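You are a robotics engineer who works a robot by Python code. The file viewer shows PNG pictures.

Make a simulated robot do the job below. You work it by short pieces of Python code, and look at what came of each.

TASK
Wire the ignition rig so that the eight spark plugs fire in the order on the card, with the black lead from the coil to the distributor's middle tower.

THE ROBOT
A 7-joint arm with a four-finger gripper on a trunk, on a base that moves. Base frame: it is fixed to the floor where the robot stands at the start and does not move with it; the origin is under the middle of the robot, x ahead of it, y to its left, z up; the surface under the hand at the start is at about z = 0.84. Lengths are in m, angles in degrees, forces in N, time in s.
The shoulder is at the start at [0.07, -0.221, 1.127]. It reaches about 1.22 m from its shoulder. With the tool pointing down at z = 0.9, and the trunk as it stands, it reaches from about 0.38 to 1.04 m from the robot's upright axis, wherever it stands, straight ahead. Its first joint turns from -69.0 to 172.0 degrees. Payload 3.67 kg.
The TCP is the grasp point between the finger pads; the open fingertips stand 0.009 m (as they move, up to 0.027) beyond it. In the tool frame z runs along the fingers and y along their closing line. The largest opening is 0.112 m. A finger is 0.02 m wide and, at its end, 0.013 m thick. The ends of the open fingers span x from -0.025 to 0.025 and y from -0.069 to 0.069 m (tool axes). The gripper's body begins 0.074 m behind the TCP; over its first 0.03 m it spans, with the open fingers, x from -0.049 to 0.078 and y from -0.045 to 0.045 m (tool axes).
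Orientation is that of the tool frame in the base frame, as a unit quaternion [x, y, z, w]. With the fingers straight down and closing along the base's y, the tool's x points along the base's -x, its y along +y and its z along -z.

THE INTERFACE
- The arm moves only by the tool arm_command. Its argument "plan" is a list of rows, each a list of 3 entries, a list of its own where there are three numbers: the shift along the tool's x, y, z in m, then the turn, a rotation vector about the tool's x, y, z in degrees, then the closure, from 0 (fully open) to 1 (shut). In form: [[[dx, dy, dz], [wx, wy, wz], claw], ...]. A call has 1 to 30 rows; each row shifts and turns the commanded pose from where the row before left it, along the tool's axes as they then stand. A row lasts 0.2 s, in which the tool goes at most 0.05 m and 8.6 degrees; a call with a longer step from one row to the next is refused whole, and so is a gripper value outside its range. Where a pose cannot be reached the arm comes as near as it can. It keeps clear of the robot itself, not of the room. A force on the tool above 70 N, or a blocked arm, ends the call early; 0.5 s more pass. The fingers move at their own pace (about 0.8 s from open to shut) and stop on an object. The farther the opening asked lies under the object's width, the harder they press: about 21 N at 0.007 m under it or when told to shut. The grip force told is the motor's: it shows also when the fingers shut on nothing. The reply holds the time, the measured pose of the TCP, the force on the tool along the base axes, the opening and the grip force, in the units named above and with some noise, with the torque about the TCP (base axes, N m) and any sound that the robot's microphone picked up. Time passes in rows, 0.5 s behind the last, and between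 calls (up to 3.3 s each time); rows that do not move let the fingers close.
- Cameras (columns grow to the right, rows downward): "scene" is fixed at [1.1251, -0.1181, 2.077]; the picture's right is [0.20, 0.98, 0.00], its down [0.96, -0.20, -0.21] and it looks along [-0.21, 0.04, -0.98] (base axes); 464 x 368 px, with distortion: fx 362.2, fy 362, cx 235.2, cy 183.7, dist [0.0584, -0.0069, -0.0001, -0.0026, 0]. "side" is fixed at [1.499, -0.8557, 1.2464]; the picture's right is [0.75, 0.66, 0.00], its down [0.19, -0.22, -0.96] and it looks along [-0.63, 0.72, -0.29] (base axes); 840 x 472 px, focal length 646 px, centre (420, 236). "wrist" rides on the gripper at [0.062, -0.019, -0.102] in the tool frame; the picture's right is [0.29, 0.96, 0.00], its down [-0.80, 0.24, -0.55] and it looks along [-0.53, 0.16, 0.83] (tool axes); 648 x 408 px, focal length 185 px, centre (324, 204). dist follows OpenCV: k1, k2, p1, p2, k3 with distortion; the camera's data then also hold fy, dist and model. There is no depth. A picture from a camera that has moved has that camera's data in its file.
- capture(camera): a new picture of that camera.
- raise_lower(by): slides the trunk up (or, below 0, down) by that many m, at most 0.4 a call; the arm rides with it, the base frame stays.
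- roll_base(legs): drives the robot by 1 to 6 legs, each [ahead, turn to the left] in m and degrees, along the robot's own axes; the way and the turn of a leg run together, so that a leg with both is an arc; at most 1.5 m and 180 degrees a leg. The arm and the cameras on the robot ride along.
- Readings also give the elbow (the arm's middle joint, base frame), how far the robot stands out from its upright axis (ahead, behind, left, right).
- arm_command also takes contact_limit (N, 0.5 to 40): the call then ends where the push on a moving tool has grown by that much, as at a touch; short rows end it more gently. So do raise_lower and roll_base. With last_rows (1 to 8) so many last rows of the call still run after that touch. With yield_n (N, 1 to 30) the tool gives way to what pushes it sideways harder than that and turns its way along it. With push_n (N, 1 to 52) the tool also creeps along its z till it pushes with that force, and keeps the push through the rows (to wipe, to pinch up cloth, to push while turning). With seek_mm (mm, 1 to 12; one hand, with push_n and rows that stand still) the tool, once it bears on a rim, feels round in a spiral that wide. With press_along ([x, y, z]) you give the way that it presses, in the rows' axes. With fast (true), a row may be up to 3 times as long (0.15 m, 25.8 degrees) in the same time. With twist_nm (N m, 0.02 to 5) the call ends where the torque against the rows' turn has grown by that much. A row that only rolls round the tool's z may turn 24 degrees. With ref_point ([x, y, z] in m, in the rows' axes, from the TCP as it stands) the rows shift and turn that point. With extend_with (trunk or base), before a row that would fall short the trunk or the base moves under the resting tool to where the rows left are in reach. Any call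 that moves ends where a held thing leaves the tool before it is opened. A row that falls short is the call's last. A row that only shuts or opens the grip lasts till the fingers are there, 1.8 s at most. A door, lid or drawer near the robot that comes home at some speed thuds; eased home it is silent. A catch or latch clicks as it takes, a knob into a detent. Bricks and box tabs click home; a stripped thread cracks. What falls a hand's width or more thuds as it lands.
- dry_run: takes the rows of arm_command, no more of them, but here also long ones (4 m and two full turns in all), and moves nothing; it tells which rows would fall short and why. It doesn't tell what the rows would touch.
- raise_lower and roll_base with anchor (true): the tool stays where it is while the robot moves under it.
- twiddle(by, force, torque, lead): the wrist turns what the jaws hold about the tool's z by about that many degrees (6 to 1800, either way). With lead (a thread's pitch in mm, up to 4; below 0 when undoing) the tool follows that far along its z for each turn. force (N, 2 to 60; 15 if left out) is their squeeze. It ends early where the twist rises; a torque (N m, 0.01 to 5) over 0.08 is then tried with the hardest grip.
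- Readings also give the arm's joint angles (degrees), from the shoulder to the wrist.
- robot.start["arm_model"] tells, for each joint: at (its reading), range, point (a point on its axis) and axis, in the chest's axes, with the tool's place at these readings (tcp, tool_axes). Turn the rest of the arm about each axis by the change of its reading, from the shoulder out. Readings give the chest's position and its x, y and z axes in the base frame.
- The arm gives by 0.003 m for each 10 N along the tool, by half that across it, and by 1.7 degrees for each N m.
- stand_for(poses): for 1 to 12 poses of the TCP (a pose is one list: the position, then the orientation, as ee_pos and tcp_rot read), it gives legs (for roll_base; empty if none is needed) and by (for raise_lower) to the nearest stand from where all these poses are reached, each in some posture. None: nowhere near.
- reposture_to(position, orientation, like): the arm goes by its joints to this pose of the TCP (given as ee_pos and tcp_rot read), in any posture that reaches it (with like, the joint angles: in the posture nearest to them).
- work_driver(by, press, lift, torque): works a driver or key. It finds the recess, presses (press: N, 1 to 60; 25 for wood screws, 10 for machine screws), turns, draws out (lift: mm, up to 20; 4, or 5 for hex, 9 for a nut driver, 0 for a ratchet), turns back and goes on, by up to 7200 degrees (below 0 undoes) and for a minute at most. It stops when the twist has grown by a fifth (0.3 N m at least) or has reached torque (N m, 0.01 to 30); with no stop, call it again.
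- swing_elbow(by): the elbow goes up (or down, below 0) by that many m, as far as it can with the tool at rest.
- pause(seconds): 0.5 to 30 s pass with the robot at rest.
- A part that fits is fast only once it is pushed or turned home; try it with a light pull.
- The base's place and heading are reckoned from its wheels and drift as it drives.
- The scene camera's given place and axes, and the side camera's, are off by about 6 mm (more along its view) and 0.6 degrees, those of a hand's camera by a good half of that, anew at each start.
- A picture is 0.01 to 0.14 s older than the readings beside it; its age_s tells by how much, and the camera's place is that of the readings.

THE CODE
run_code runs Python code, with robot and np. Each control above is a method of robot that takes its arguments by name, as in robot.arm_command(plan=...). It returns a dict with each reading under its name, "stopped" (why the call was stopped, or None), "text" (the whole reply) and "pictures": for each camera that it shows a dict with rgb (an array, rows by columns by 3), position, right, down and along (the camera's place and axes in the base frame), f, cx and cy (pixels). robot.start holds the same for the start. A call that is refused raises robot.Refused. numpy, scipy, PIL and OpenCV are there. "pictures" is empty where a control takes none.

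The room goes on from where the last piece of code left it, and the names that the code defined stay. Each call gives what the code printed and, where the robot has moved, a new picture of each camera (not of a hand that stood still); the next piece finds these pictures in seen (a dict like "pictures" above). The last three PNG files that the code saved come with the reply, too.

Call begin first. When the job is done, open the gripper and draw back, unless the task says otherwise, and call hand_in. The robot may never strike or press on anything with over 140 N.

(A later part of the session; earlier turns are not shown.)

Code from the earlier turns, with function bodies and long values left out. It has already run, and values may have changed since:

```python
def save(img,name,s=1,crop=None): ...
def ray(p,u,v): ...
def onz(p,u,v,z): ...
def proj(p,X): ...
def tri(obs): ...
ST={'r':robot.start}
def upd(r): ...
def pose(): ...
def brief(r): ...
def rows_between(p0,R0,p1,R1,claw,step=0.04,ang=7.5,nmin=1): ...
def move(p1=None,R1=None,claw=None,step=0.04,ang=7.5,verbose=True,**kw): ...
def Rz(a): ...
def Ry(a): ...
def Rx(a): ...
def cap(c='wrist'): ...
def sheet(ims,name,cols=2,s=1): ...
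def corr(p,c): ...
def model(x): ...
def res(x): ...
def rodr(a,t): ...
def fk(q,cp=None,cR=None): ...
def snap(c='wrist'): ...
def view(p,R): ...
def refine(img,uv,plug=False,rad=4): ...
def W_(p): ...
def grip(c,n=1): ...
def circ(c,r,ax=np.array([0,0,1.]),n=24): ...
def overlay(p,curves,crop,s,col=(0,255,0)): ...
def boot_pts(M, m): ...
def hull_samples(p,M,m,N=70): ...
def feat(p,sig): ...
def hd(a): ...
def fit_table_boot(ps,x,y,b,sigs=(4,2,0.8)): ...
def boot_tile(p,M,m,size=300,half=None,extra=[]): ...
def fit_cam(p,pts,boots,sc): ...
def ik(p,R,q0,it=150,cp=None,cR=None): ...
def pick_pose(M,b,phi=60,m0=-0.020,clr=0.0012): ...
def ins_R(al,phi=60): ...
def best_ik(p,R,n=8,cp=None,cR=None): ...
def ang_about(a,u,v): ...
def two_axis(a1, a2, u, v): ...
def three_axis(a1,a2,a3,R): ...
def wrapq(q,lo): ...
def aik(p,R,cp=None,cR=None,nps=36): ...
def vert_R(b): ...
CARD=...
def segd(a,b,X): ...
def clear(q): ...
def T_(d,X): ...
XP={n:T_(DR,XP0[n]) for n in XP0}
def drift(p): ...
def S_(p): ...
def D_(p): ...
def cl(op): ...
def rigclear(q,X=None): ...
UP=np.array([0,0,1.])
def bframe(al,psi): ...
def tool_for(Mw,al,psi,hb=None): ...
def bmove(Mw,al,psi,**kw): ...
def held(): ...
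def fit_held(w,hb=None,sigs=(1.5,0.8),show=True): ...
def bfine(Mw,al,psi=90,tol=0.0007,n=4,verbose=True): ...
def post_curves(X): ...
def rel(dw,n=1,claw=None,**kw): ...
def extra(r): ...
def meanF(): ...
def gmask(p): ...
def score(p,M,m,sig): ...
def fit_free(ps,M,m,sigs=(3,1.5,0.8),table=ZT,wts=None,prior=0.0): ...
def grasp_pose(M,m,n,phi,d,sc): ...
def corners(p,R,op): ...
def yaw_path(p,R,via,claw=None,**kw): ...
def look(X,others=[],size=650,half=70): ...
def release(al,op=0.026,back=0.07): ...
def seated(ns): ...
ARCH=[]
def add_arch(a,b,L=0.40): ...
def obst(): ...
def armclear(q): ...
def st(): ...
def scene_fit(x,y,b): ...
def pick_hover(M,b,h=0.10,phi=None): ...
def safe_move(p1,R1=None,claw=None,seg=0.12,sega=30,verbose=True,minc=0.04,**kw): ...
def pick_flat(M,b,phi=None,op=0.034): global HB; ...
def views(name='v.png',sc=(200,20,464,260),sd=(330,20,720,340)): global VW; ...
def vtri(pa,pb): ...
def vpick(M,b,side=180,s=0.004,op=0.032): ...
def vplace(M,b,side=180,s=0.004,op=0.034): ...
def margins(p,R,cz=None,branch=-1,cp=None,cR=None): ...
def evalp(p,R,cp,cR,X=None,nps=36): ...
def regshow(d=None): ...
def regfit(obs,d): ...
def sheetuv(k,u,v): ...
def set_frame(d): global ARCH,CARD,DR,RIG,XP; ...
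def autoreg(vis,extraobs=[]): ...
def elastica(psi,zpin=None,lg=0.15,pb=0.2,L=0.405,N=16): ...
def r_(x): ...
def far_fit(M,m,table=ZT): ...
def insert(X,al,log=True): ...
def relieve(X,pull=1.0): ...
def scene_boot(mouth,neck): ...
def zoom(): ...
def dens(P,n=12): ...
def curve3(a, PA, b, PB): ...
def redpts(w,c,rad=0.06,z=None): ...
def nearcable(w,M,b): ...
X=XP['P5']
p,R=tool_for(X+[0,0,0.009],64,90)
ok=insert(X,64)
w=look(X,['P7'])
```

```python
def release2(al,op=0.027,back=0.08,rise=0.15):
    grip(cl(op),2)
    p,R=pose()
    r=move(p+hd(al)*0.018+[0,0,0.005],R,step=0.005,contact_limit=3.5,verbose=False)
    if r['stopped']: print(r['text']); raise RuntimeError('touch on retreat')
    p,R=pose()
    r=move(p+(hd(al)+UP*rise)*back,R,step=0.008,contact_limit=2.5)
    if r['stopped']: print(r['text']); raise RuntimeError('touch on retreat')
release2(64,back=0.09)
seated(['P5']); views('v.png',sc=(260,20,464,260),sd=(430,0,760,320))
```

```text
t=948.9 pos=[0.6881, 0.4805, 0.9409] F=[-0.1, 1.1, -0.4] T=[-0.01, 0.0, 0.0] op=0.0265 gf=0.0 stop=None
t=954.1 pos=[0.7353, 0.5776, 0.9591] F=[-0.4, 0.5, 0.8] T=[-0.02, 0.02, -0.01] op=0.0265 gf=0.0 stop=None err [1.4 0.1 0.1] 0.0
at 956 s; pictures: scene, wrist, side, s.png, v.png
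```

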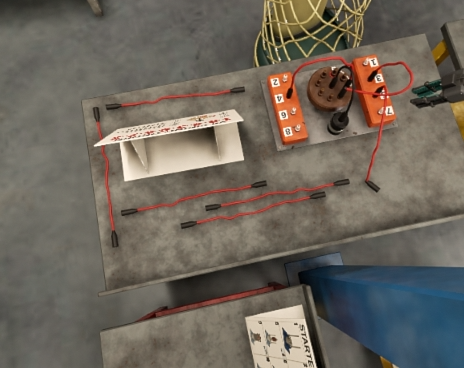

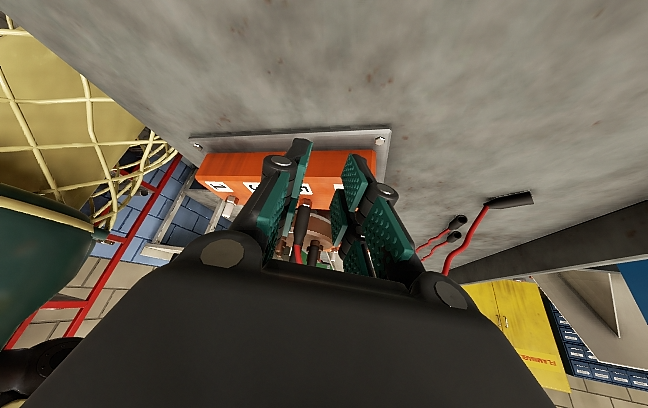

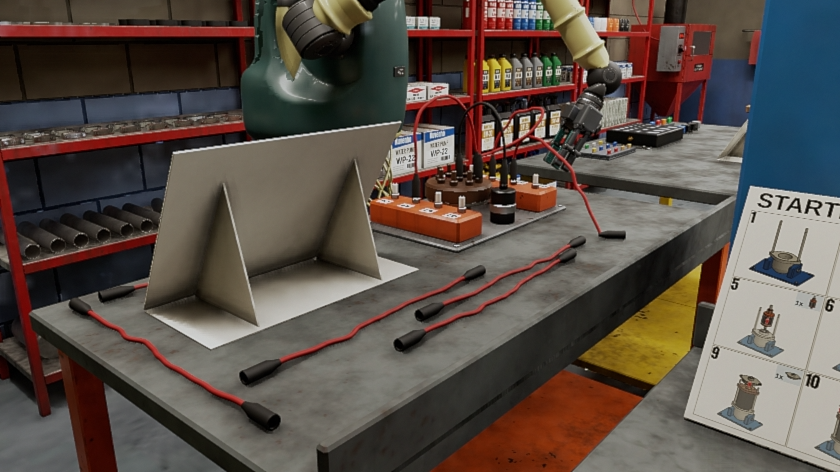

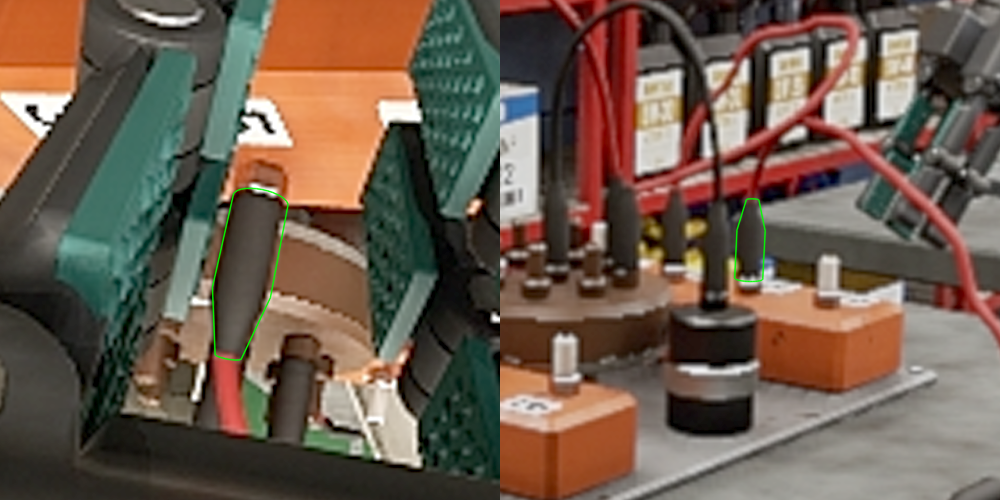

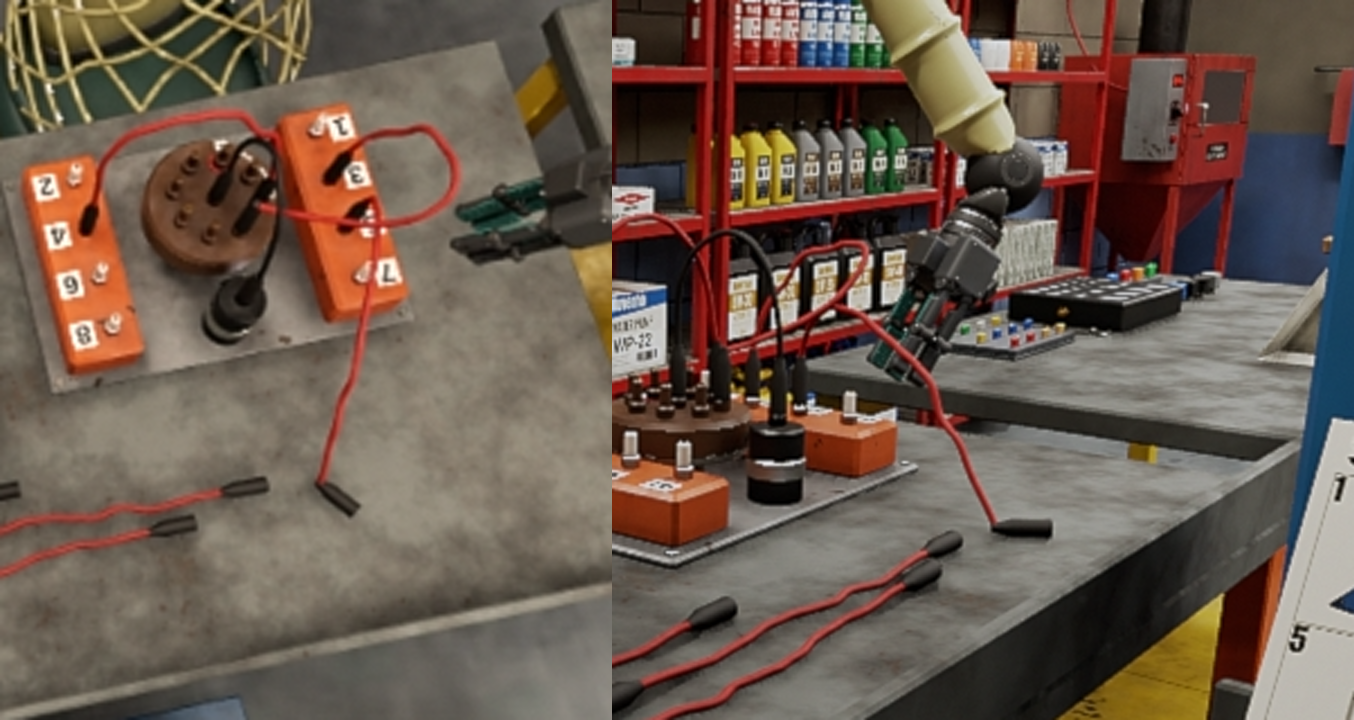

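```python
M,b=scene_boot((378.3,191),(366.7,180.7))
print('neck dist',np.linalg.norm((M-hd(b)*0.05-XP['P5'])[:2]))
p,R=pose()
safe_move(p+[0.05,0.02,0.08],vert_R(95),claw=cl(0.032))
safe_move([0.95,0.52,1.08],vert_R(160))
safe_move([M[0],M[1],1.0],vert_R(b+180))
vpick(M,b)
```

```text
scene [0.9913 0.3931 0.8505] 40.0 0.64
neck dist 0.29121554374036573
t=959.9 pos=[0.7858, 0.5946, 1.0377] F=[0.1, -1.6, -0.2] op=0.0317 err [ 0.8 -2.7 -1.5] q [134   3  21  99 -26 -40 130] card 0.54 rig 0.1 
t=963.9 pos=[0.951, 0.522, 1.0808] F=[-0.4, -0.1, 1.0] op=0.0317 err [1.  2.  0.8] q [121  17  34  74 -42 -62  60] card 0.43 rig 0.21 
t=966.9 pos=[0.9901, 0.394, 1.0025] F=[0.4, 1.0, -0.3] op=0.0317 err [-1.2  0.9  2.5] q [113  29  40  71 -56 -64  -5] card 0.3 rig 0.19 
t=968.0 pos=[0.9903, 0.387, 0.9193] F=[0.2, -0.6, 0.6] op=0.0317 err [ 2.  -3.5  0. ] q [107  28  39  70 -57 -58  -4] card 0.26 rig 0.14 
[0.9916 0.391  0.8505] 36.51805225293165 0.6805768863711119
t=971.0 pos=[0.9872, 0.3862, 0.8702] F=[-0.5, -0.7, 0.5] T=[-0.01, -0.02, -0.03] op=0.0317 gf=0.1 stop=None err [-1.2 -2.4  0.9] 0.19
t=972.4 pos=[0.9871, 0.3866, 0.8701] F=[-0.1, 1.0, 0.6] T=[0.02, -0.01, 0.0] op=0.0183 gf=20.8 stop=None
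t=973.3 pos=[0.9867, 0.3888, 0.8946] F=[0.1, 0.4, 0.1] op=0.0183 err [-0.4  2.2 -0.5] q [106  28  38  69 -56 -57  -1] card 0.26 rig 0.13
at 974 s; pictures: scene, wrist, side, a.png
```

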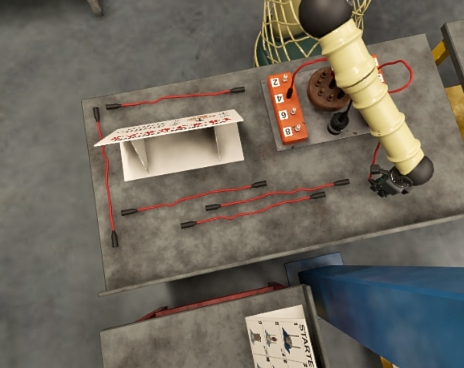

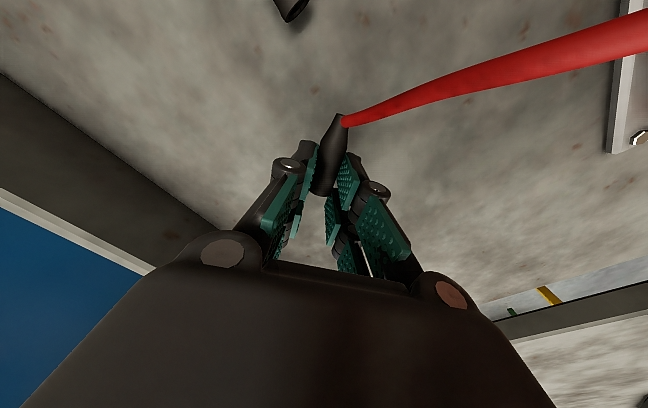

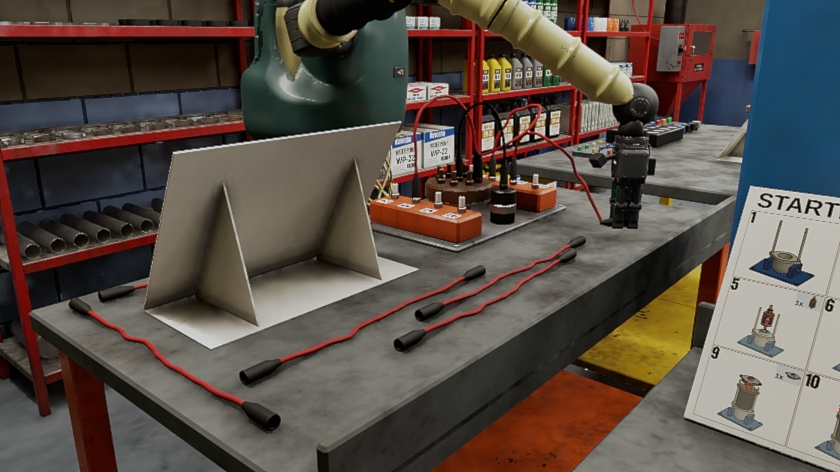

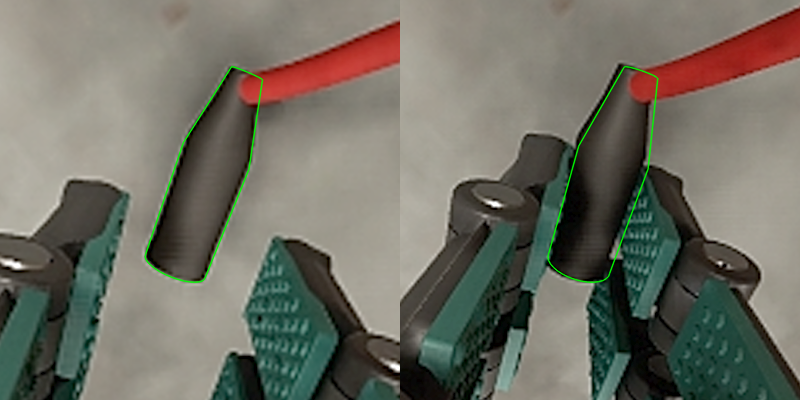

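```python
bt=-63; N=XP['P5']+hd(-4)*0.305; Mt=N+hd(bt)*0.05; print(Mt)
pk,Rk=pick_pose(Mt,bt,39,-0.031); print(margins(pk,Rk))
safe_move([1.01,0.40,0.895],vert_R(170),step=0.015)
M,b=vplace(Mt,bt)
```

```text
[1.0041 0.3883 0.9343]
(np.float64(40.6), [101, 19, 42, 73, -99, -74, -49], np.float64(1.33))
t=976.1 pos=[1.0106, 0.3991, 0.8947] F=[0.5, 0.8, -0.4] op=0.0183 err [ 0.6 -0.9 -0.3] q [106  23  33  64 -48 -56  40] card 0.28 rig 0.13 
t=978.6 pos=[1.0037, 0.3911, 0.8872] F=[-0.6, 0.3, -0.6] op=0.0183 err [ 1.4 -0.7 -0.8] q [108  20  24  65 -38 -51  89] card 0.3 rig 0.14 
t=980.5 pos=[1.0019, 0.3923, 0.869] F=[0.0, 0.8, 0.5] T=[0.01, 0.0, -0.01] op=0.0183 gf=21.0 stop=None err [-0.4  0.5  1. ] 0.27
t=981.2 pos=[1.0023, 0.3918, 0.8686] F=[0.0, 0.2, 0.7] T=[0.01, -0.02, 0.0] op=0.0338 gf=0.0 stop=None
t=983.7 pos=[1.0015, 0.3935, 0.9509] F=[0.6, -0.7, 0.1] op=0.0338 err [-0.8  1.7  0.9] q [113  21  25  68 -39 -54  90] card 0.32 rig 0.18 
[1.0041 0.3872 0.8505] -62.7337583202796 0.6344782920966532
at 984 s; pictures: scene, wrist, side, b.png
```

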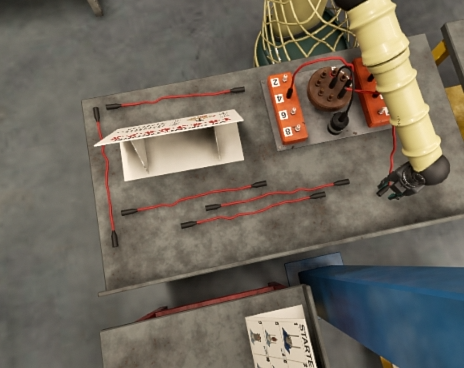

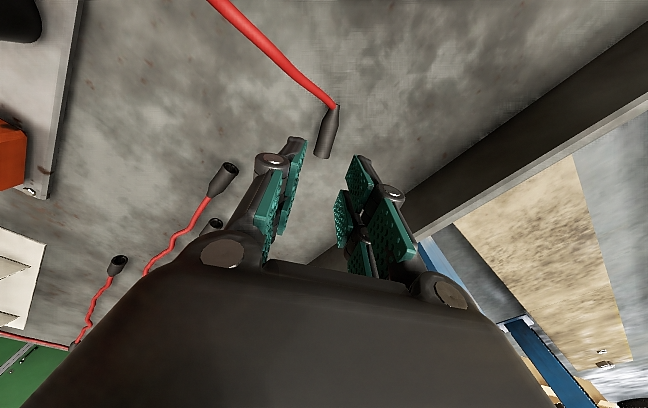

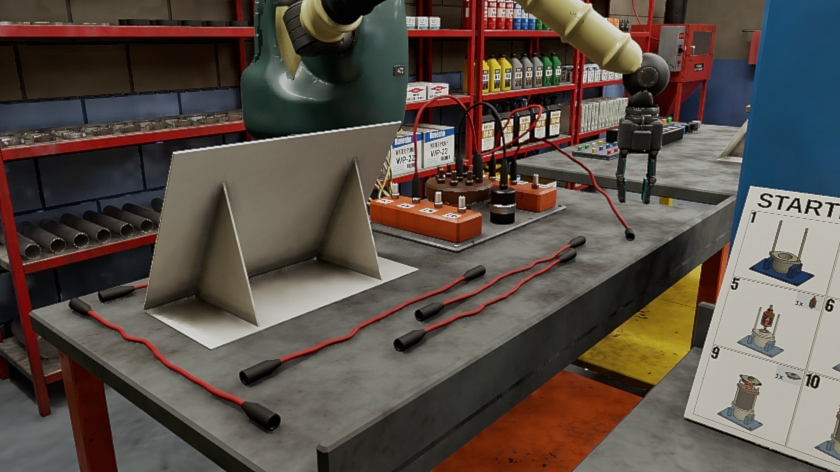

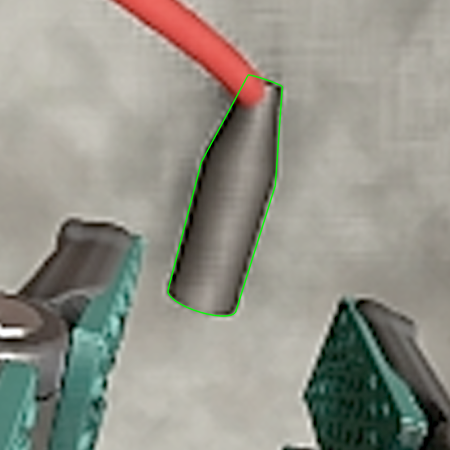

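```python
M0=-0.031
safe_move([1.0,0.40,1.0],vert_R(175))
safe_move([1.0,0.40,1.0],vert_R(-120))
M,b=pick_hover(M,b,0.08,phi=39)
b3=pick_flat(M,b,phi=39,op=0.030)
```

```text
t=986.7 pos=[1.0009, 0.3999, 1.0008] F=[-0.2, 0.4, -0.7] op=0.0338 err [ 0.9 -0.1  0.8] q [114  25  34  69 -49 -61  38] card 0.32 rig 0.2 
t=989.7 pos=[1.0004, 0.4002, 0.9991] F=[-0.2, 0.2, 0.5] op=0.0338 err [ 0.4  0.2 -0.9] q [110  29  44  68 -58 -66 -24] card 0.29 rig 0.19 
t=993.3 pos=[0.9916, 0.4141, 0.9589] F=[-0.1, -0.3, 0.2] op=0.0338 err [0.4 1.9 0.5] q [112  14  30  76 -86 -69 -52] card 0.38 rig 0.13 
hover fit [1.0057 0.3854 0.8505] -63.2 0.69
at pick: q [105.  13.  29.  72. -88. -66. -49.] e 0.0 card 0.357 rig 0.084
t=994.7 pos=[0.9947, 0.4087, 0.9038] F=[-0.2, 0.0, 0.2] op=0.0296 err [ 1.7 -1.8 -0.6] q [107  13  29  74 -88 -66 -50] card 0.37 rig 0.1 
[1.0048 0.3857 0.8505] -62.8 0.62
t=996.4 pos=[0.9903, 0.4096, 0.8878] F=[-0.1, -0.2, -0.5] T=[0.01, 0.01, 0.04] op=0.0296 gf=0.0 stop=None err [-1.7 -1.1  1.1] 0.17
t=997.7 pos=[0.9924, 0.4116, 0.8783] F=[0.2, -0.4, 0.6] T=[-0.01, 0.0, 0.06] op=0.0296 gf=0.0 stop=None err [ 0.4  0.9 -0.4] 0.5
corner 1.1
in tool [0.0048 0.0004 0.0389] [0.781  0.0087 0.6245] 0.36
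t=998.9 pos=[0.993, 0.4119, 0.8771] F=[-0.1, -0.2, -0.2] T=[0.02, 0.0, -0.03] op=0.0186 gf=20.3 stop=None
{'M': array([0.0054, 0.0003, 0.0384]), 'm': array([0.781 , 0.    , 0.6245])}
t=1000.7 pos=[0.9921, 0.4109, 0.9384] F=[0.3, -0.2, 0.2] op=0.0186 err [-0.9 -0.9  1.3] q [110  14  30  76 -87 -68 -51] card 0.37 rig 0.12 
held fit [ 0.5334  0.4081  0.9791 -1.746   0.6386] [0.0055 0.001  0.04  ] [0.7616 0.0111 0.6479] 0.5
at 1001 s; pictures: scene, wrist, side, a.png
```

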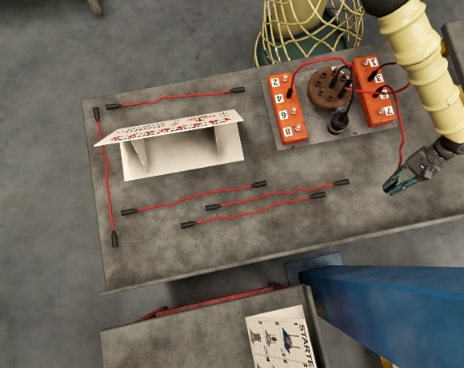

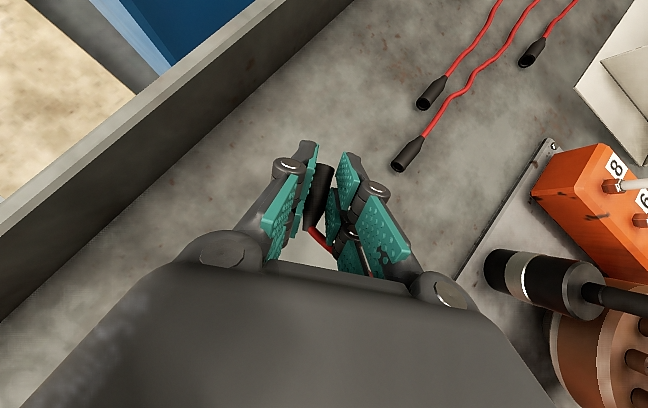

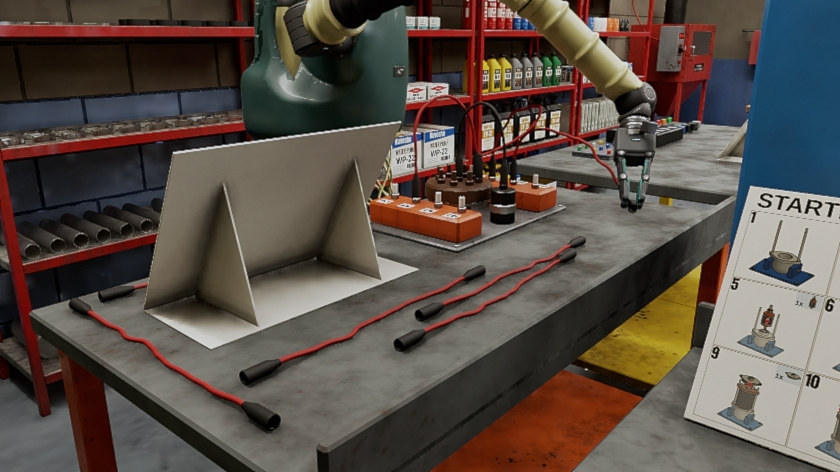

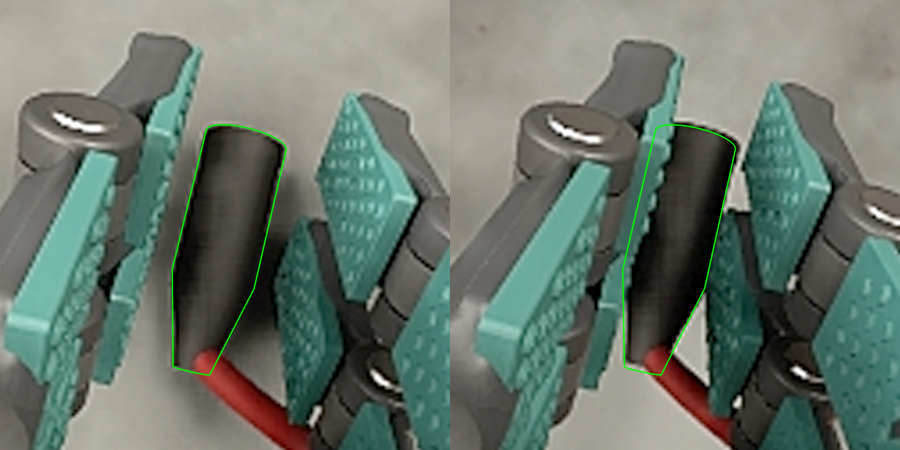

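```python
HB={'M':np.array([0.0047,0.0007,0.0397]),'m':np.array([0.774,0,0.633])}
X=XP['T5']; al=-60
print([round(A[:,2].max(),3) for A in ARCH])
bmove([0.96,0.385,1.0],-62,45,step=0.02)
bmove([0.88,0.36,1.12],-60,80,step=0.02)
bmove([0.77,0.30,1.17],-60,90,step=0.015)
print(meanF())
views('v.png',sc=(260,20,464,200),sd=(360,0,700,260))
```

```text
[np.float64(1.114), np.float64(1.133), np.float64(1.081)]
t=1003.3 pos=[0.9583, 0.3851, 1.0374] F=[0.5, -0.5, -0.4] op=0.0186 err [-2.  -0.9 -2.6] q [113  37  49  76 -59 -68 -81] card 0.27 rig 0.2 
t=1005.9 pos=[0.8929, 0.342, 1.154] F=[0.3, -0.2, -0.9] op=0.0186 err [1.1 1.  0.8] q [112  51  61  76 -32 -83 -94] card 0.21 rig 0.22 
t=1008.8 pos=[0.7826, 0.2762, 1.2003] F=[0.7, -0.1, 0.1] op=0.0186 err [-1.9 -0.1  1.5] q [117  66  62  91 -28 -86 -90] card 0.19 rig 0.2 
[ 0.23 -0.27 -0.34]
at 1010 s; pictures: scene, wrist, side, v.png
```

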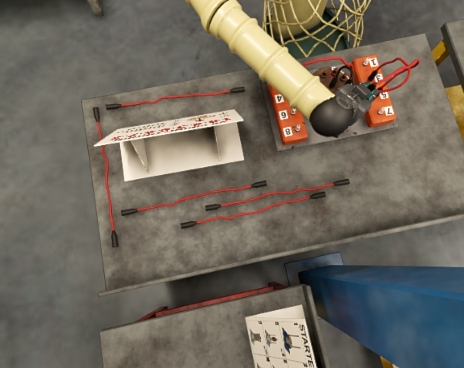

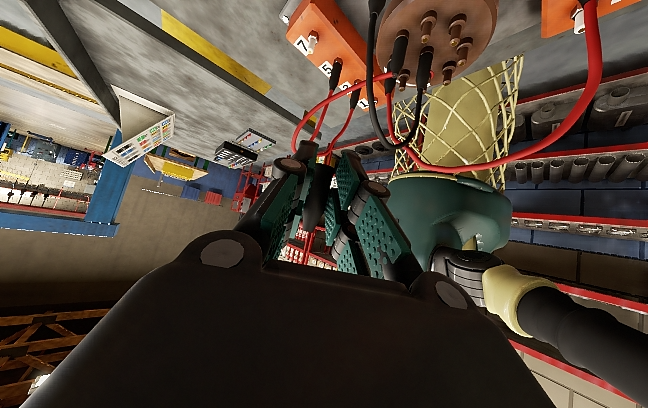

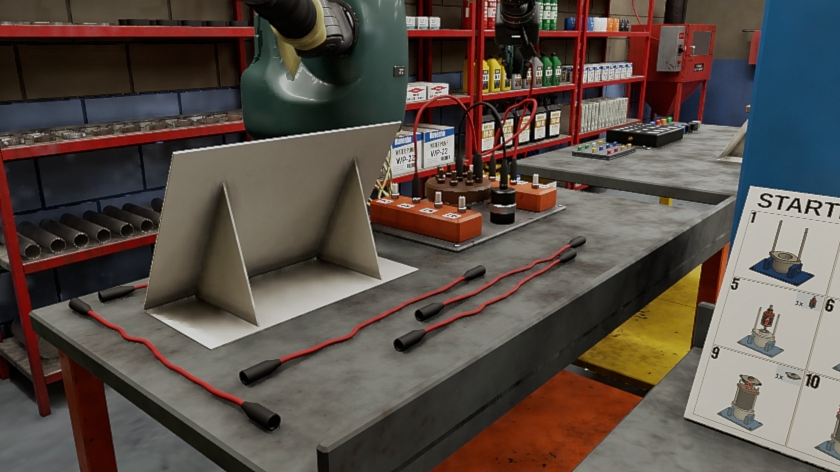

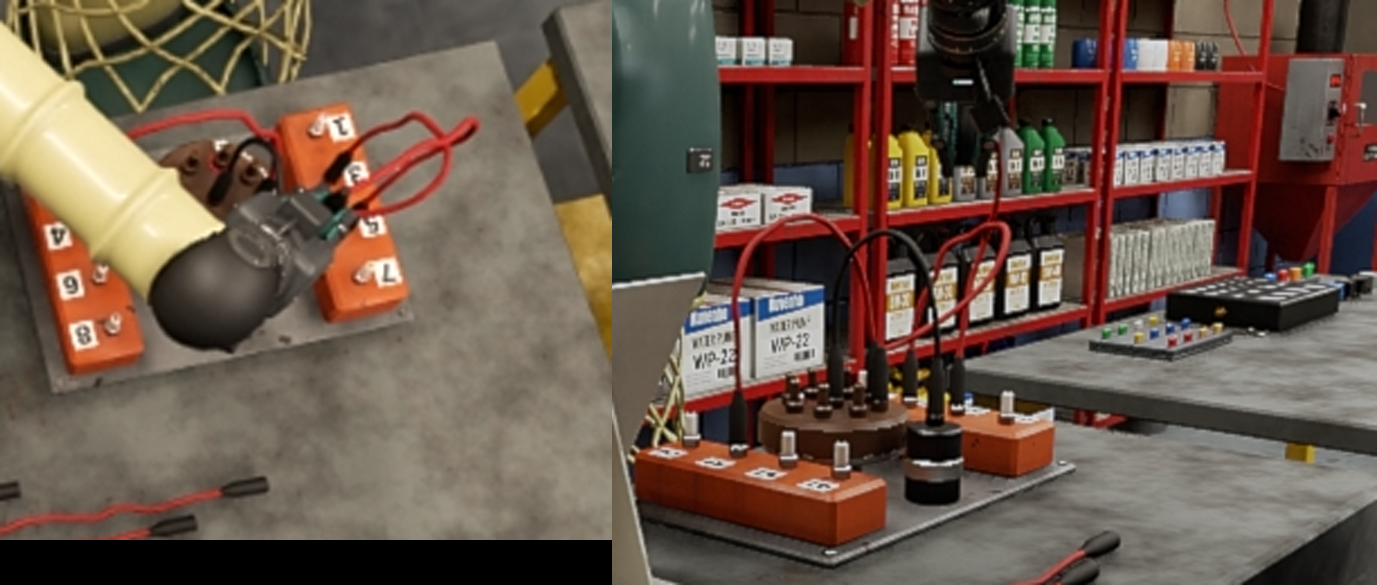

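```python
bmove([0.69,0.255,1.15],al,90,step=0.012,contact_limit=3.5)
print(meanF())
bmove([0.650,0.245,1.08],al,90,step=0.012,contact_limit=3.5)
print(meanF())
bmove([0.642,0.255,1.01],al,90,step=0.012,contact_limit=3.5)
print(meanF())
views('v.png',sc=(260,20,464,200),sd=(360,0,700,260))
```

```text
t=1014.6 pos=[0.705, 0.2324, 1.1774] F=[-0.2, -0.3, 0.8] op=0.0186 err [ 0.5  1.1 -1.4] q [120  76  61 102 -33 -86 -88] card 0.16 rig 0.16 
[-0.19  0.12 -0.37]
t=1018.8 pos=[0.6634, 0.2222, 1.1086] F=[-0.2, -0.9, -0.4] op=0.0186 err [-1.1  0.9 -0.2] q [118  81  58 107 -37 -82 -91] card 0.11 rig 0.09 
[-0.17 -0.01 -0.05]
t=1025.2 pos=[0.6569, 0.2329, 1.0378] F=[-0.4, 0.0, -0.4] op=0.0186 err [ 0.4  1.6 -1. ] q [ 144   65   10  108  -21  -67 -113] card 0.07 rig 0.06 
[-0.48 -0.36 -0.49]
at 1027 s; pictures: scene, wrist, side, v.png
```

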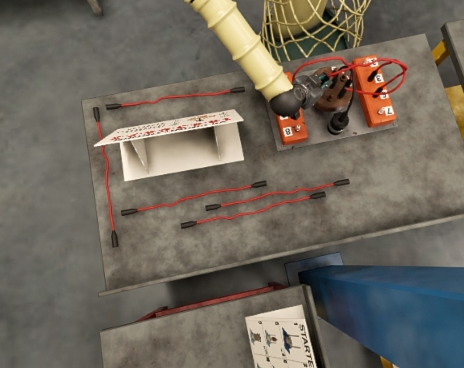

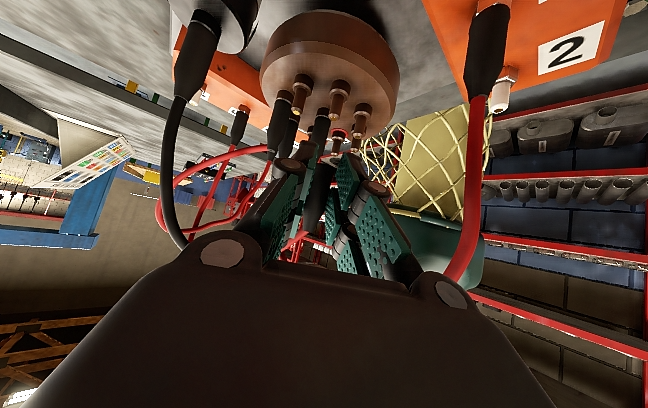

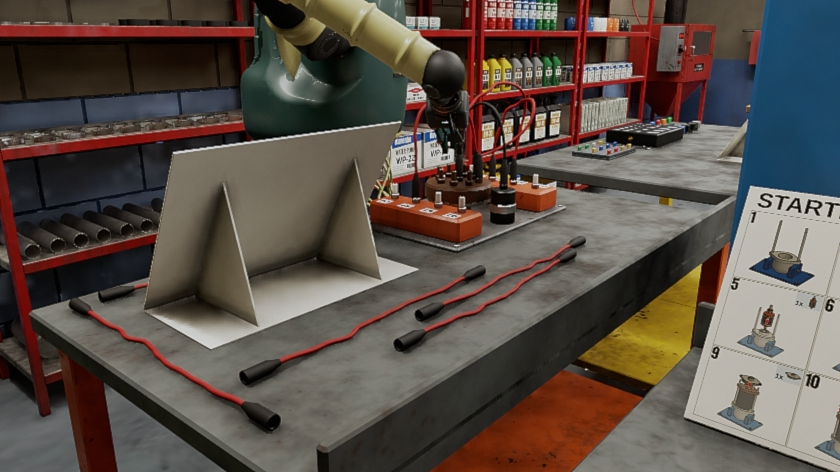

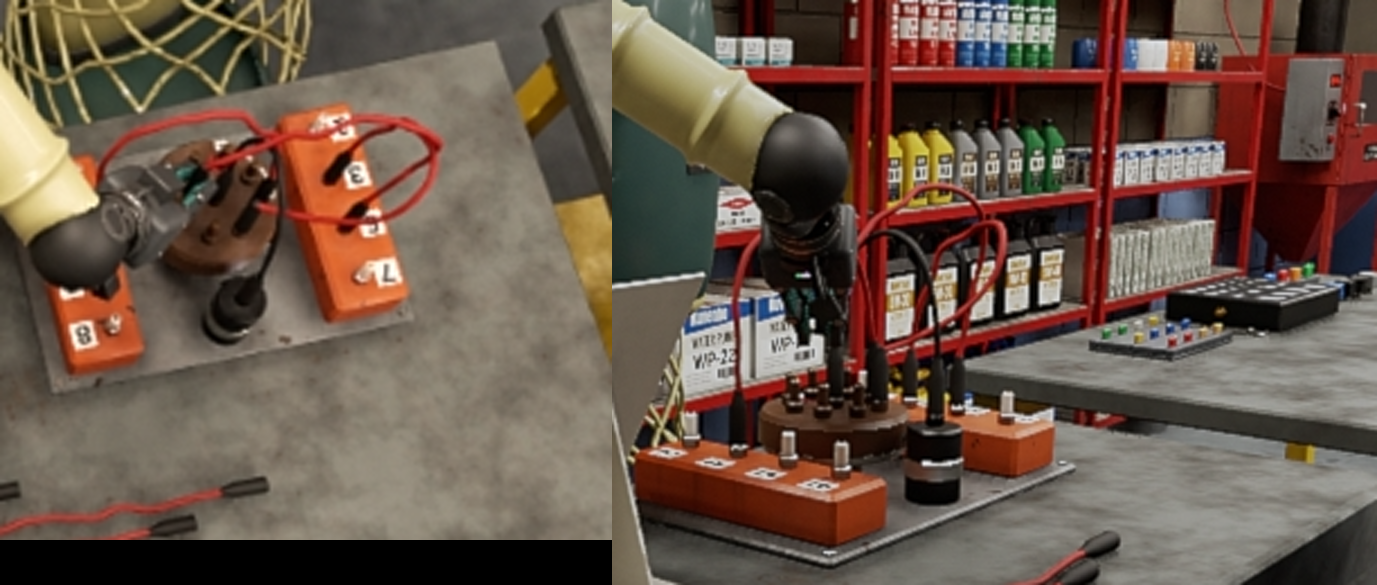

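```python
print(ST['r']['elbow'] if 'elbow' in ST['r'] else ST['r'].keys()); print(CARD.min(0),CARD.max(0))
for a_ in [-60,-55,-50,-45]:
    p,R=tool_for(X-[0,0,0.023],a_,90); q,e,pts=ik(p,R,ST['r']['joint angles']); print(a_,np.round(q),round(clear(q),3),round(armclear(q),3),np.round(pts[3],3),np.round(pts[5],3))
```

```text
[0.3831, -0.1235, 1.4233]
[ 0.6198 -0.4544  0.8447] [ 0.7408 -0.0211  1.1077]
-60 [ 134.   64.   14.  107.  -20.  -61. -117.] 0.045 0.041 [ 0.416 -0.115  1.398] [0.737 0.094 1.106]
-55 [ 131.   63.   16.  106.  -21.  -64. -120.] 0.049 0.049 [ 0.432 -0.103  1.402] [0.751 0.103 1.106]
-50 [ 129.   61.   17.  104.  -21.  -68. -123.] 0.056 0.057 [ 0.447 -0.091  1.404] [0.765 0.114 1.106]
-45 [ 127.   59.   19.  103.  -22.  -70. -126.] 0.064 0.065 [ 0.462 -0.079  1.407] [0.778 0.126 1.106]
at 1027 s; pictures: none, as the robot has not moved
```

```python
al=-54
p,R=tool_for(X+[0.002,-0.003,0.02],al,90); move(p,R,step=0.008,contact_limit=3.5)
p,R=tool_for(X+[0,0,0.009],al,90); move(p,R,step=0.005,contact_limit=3.5)
bfine(X+[0,0,0.009],al)
w=look(X,['T4','T6']); Mf,mf=fit_held(w); print(meanF(),clear(ST['r']['joint angles']))
```

```text
t=1028.5 pos=[0.6558, 0.2399, 1.0079] F=[0.7, 0.1, 0.1] T=[0.02, -0.05, 0.02] op=0.0186 gf=20.4 stop=None err [ 0.6 -1.  -1.3] 0.47
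t=1029.4 pos=[0.6521, 0.2435, 0.9989] F=[0.0, 0.7, -0.3] T=[-0.01, 0.03, 0.01] op=0.0186 gf=20.9 stop=None err [-1.1 -0.4  0.7] 0.4
fine 2 [ 0.7 -0.1 -1. ] [-0.0014 -0.0031 -0.9999]
held fit [-0.7276 -1.1062  1.2476  1.5126 -1.1557] [ 0.0044 -0.0009  0.0404] [ 0.7904 -0.0202  0.6123] 0.36
[-0.13  0.16  0.52] 0.06280091209282121
at 1033 s; pictures: scene, wrist, side, a.png
```

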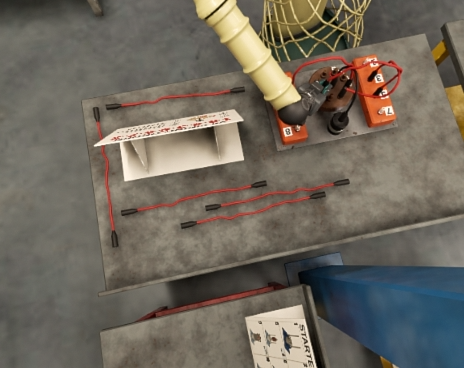

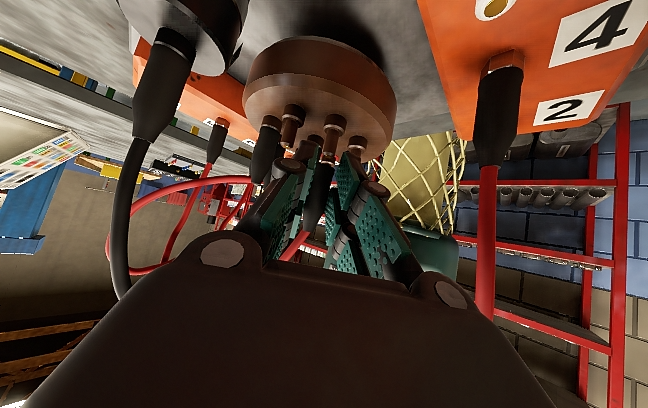

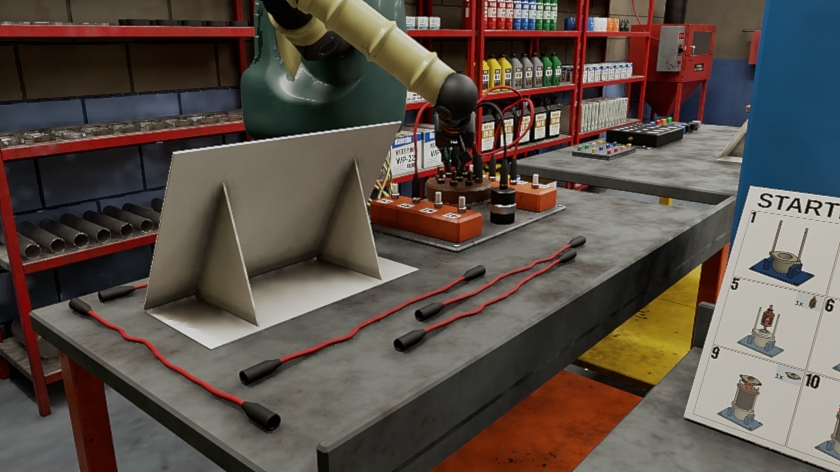

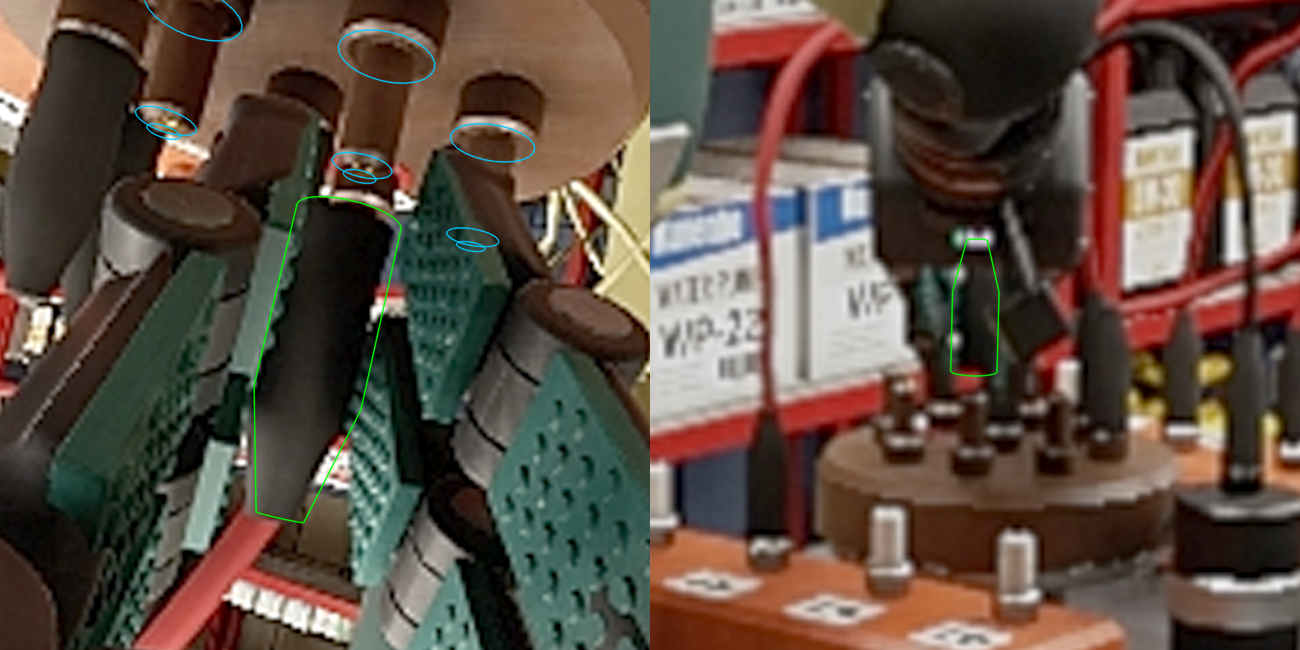

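```python
HB={'M':np.array([0.0043,-0.0005,0.0402]),'m':np.array([0.779,0,0.627])}
bfine(X+[0,0,0.006],al)
ok=insert(X,al)
if ok: relieve(X)
w=look(X,['T4','T6'])
```

```text
fine 3 [ 0.6 -1.2  0.1] [ 0.0009 -0.0021 -1.    ]
[-0.  -0.9  2.1] [ 0.2 -0.1 -0.1] 0.0186
[1.  0.2 0.7] [ 0.3  0.5 -0.2] 0.0186
[ 0.1 -0.9 -2.7] [0.4 0.1 0.3] 0.0186
[ 0.   1.5 -4.6] [0.6 1.7 4.1] 0.0186
[-0.4  1.1 -9.3] [-0.2  2.3  0.6] 0.0182
[  0.    1.9 -10.9] [-0.9  0.4  3.8] 0.0182
[  0.5   2.5 -12.9] [-2.1 -0.5  3. ] 0.0182
[  0.8   1.2 -15.4] [1.1 1.1 3.1] 0.0182
[  0.2   0.7 -18.7] [ 0.2 -1.1  7.5] 0.0182
[  0.2   0.8 -18.9] [-0.3 -1.4  8.6] 0.0182
[ -0.4  -0.4 -20.4] [-2.6 -1.1 11.7] 0.0182
[ -1.1   1.3 -22. ] [-0.8 -1.3  9.6] 0.0182
[ -0.2   2.7 -24.7] [ 1.9 -1.8  9.8] 0.0182 heard: snap
[  0.3   1.3 -22.9] [ 0.1  1.4 15.1] 0.0182
snapped True ['heard: snap']
pull [ 1.  -1.2 -2.1] depth 22.8 []
at 1060 s; pictures: scene, wrist, side, a.png
```

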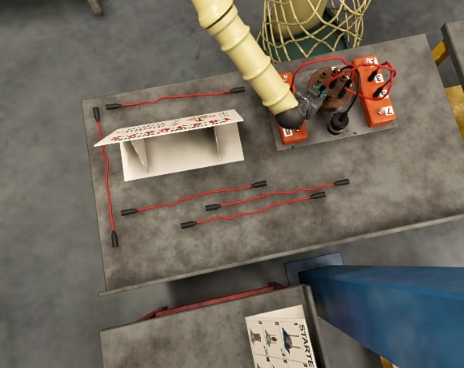

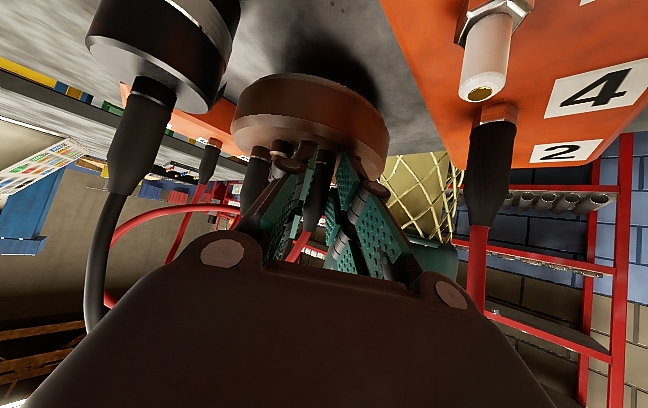

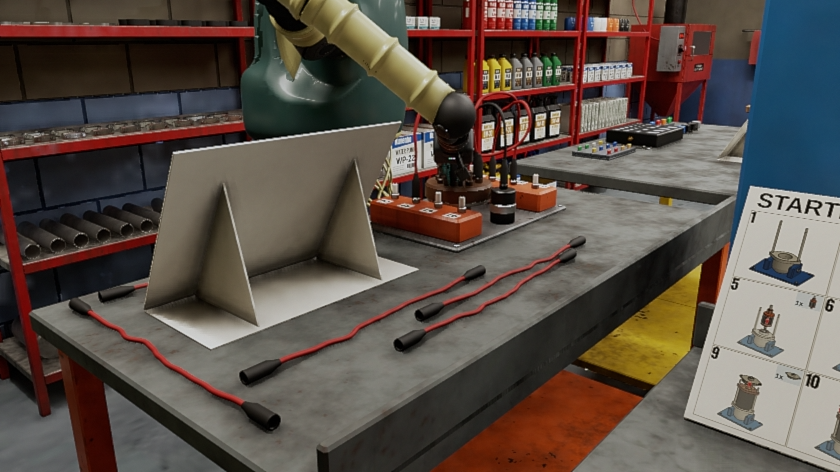

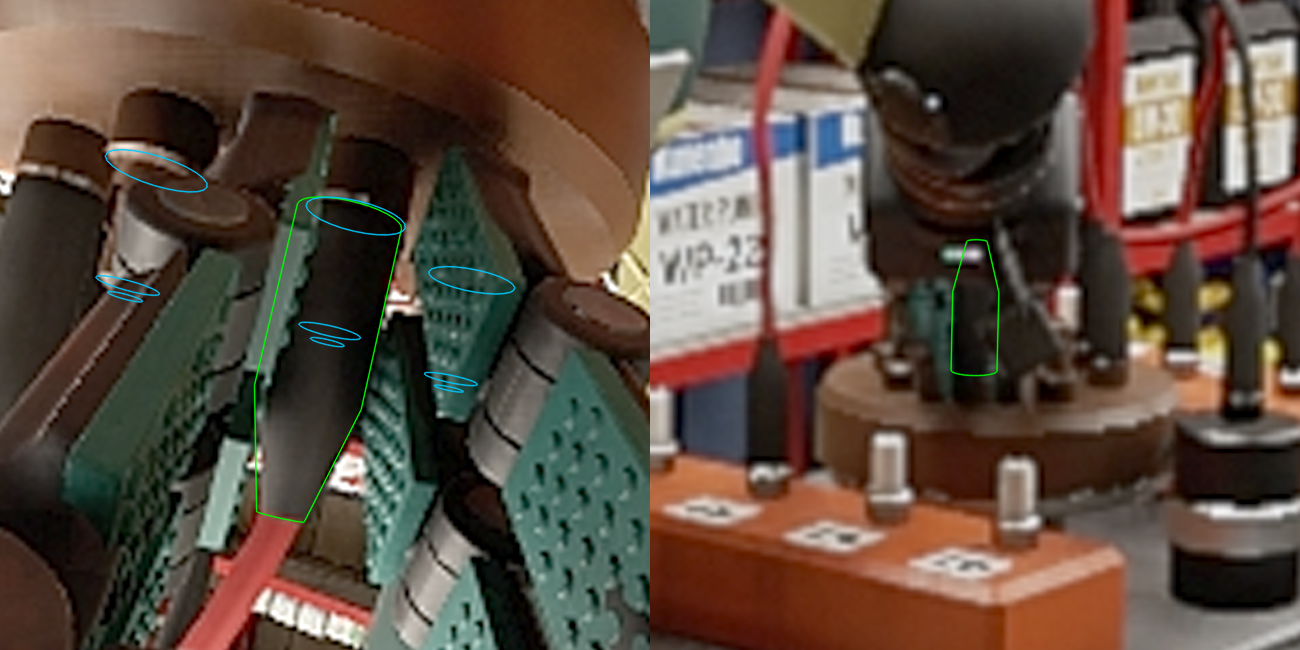

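```python
p,R=pose()
for d in [hd(al)*0.016+[0,0,0.016], hd(al)*0.04+[0,0,0.05], hd(al)*0.06+[0,0,0.10]]:
    q,e,pts=ik(p+d,R,ST['r']['joint angles']); print(round(clear(q),3))
grip(cl(0.026),2)
r=move(p+hd(al)*0.016+[0,0,0.016],R,step=0.006,contact_limit=4)
if not r['stopped']: r=move(p+hd(al)*0.04+[0,0,0.05],R,step=0.008,contact_limit=3)
seated(['T5'])
if not r['stopped']: safe_move(p+hd(-40)*0.10+[0,0,0.13],R,step=0.012,contact_limit=3)
views('v.png',sc=(260,20,464,200),sd=(360,0,700,260))
```

```text
0.043
0.045
0.069
t=1060.6 pos=[0.6522, 0.2437, 0.9644] F=[-0.2, 0.0, -0.2] T=[0.05, 0.0, 0.01] op=0.0255 gf=0.0 stop=None
t=1062.1 pos=[0.6613, 0.2306, 0.9826] F=[-0.5, -0.8, -0.2] T=[0.01, -0.02, 0.0] op=0.0255 gf=0.0 stop=None err [-1.1 -0.4  0.4] 0.0
t=1064.2 pos=[0.6771, 0.2119, 1.0173] F=[-0.6, -0.6, -0.2] T=[0.01, 0.02, 0.02] op=0.0255 gf=0.1 stop=None err [0.6 0.4 1.1] 0.0
t=1069.7 pos=[0.7303, 0.1782, 1.0972] F=[-0.4, 0.5, 0.2] op=0.0255 err [ 0.7 -1.4  1. ] q [ 140   61   16   93  -17  -83 -119] card 0.09 rig 0.17
at 1071 s; pictures: scene, wrist, side, s.png, v.png
```

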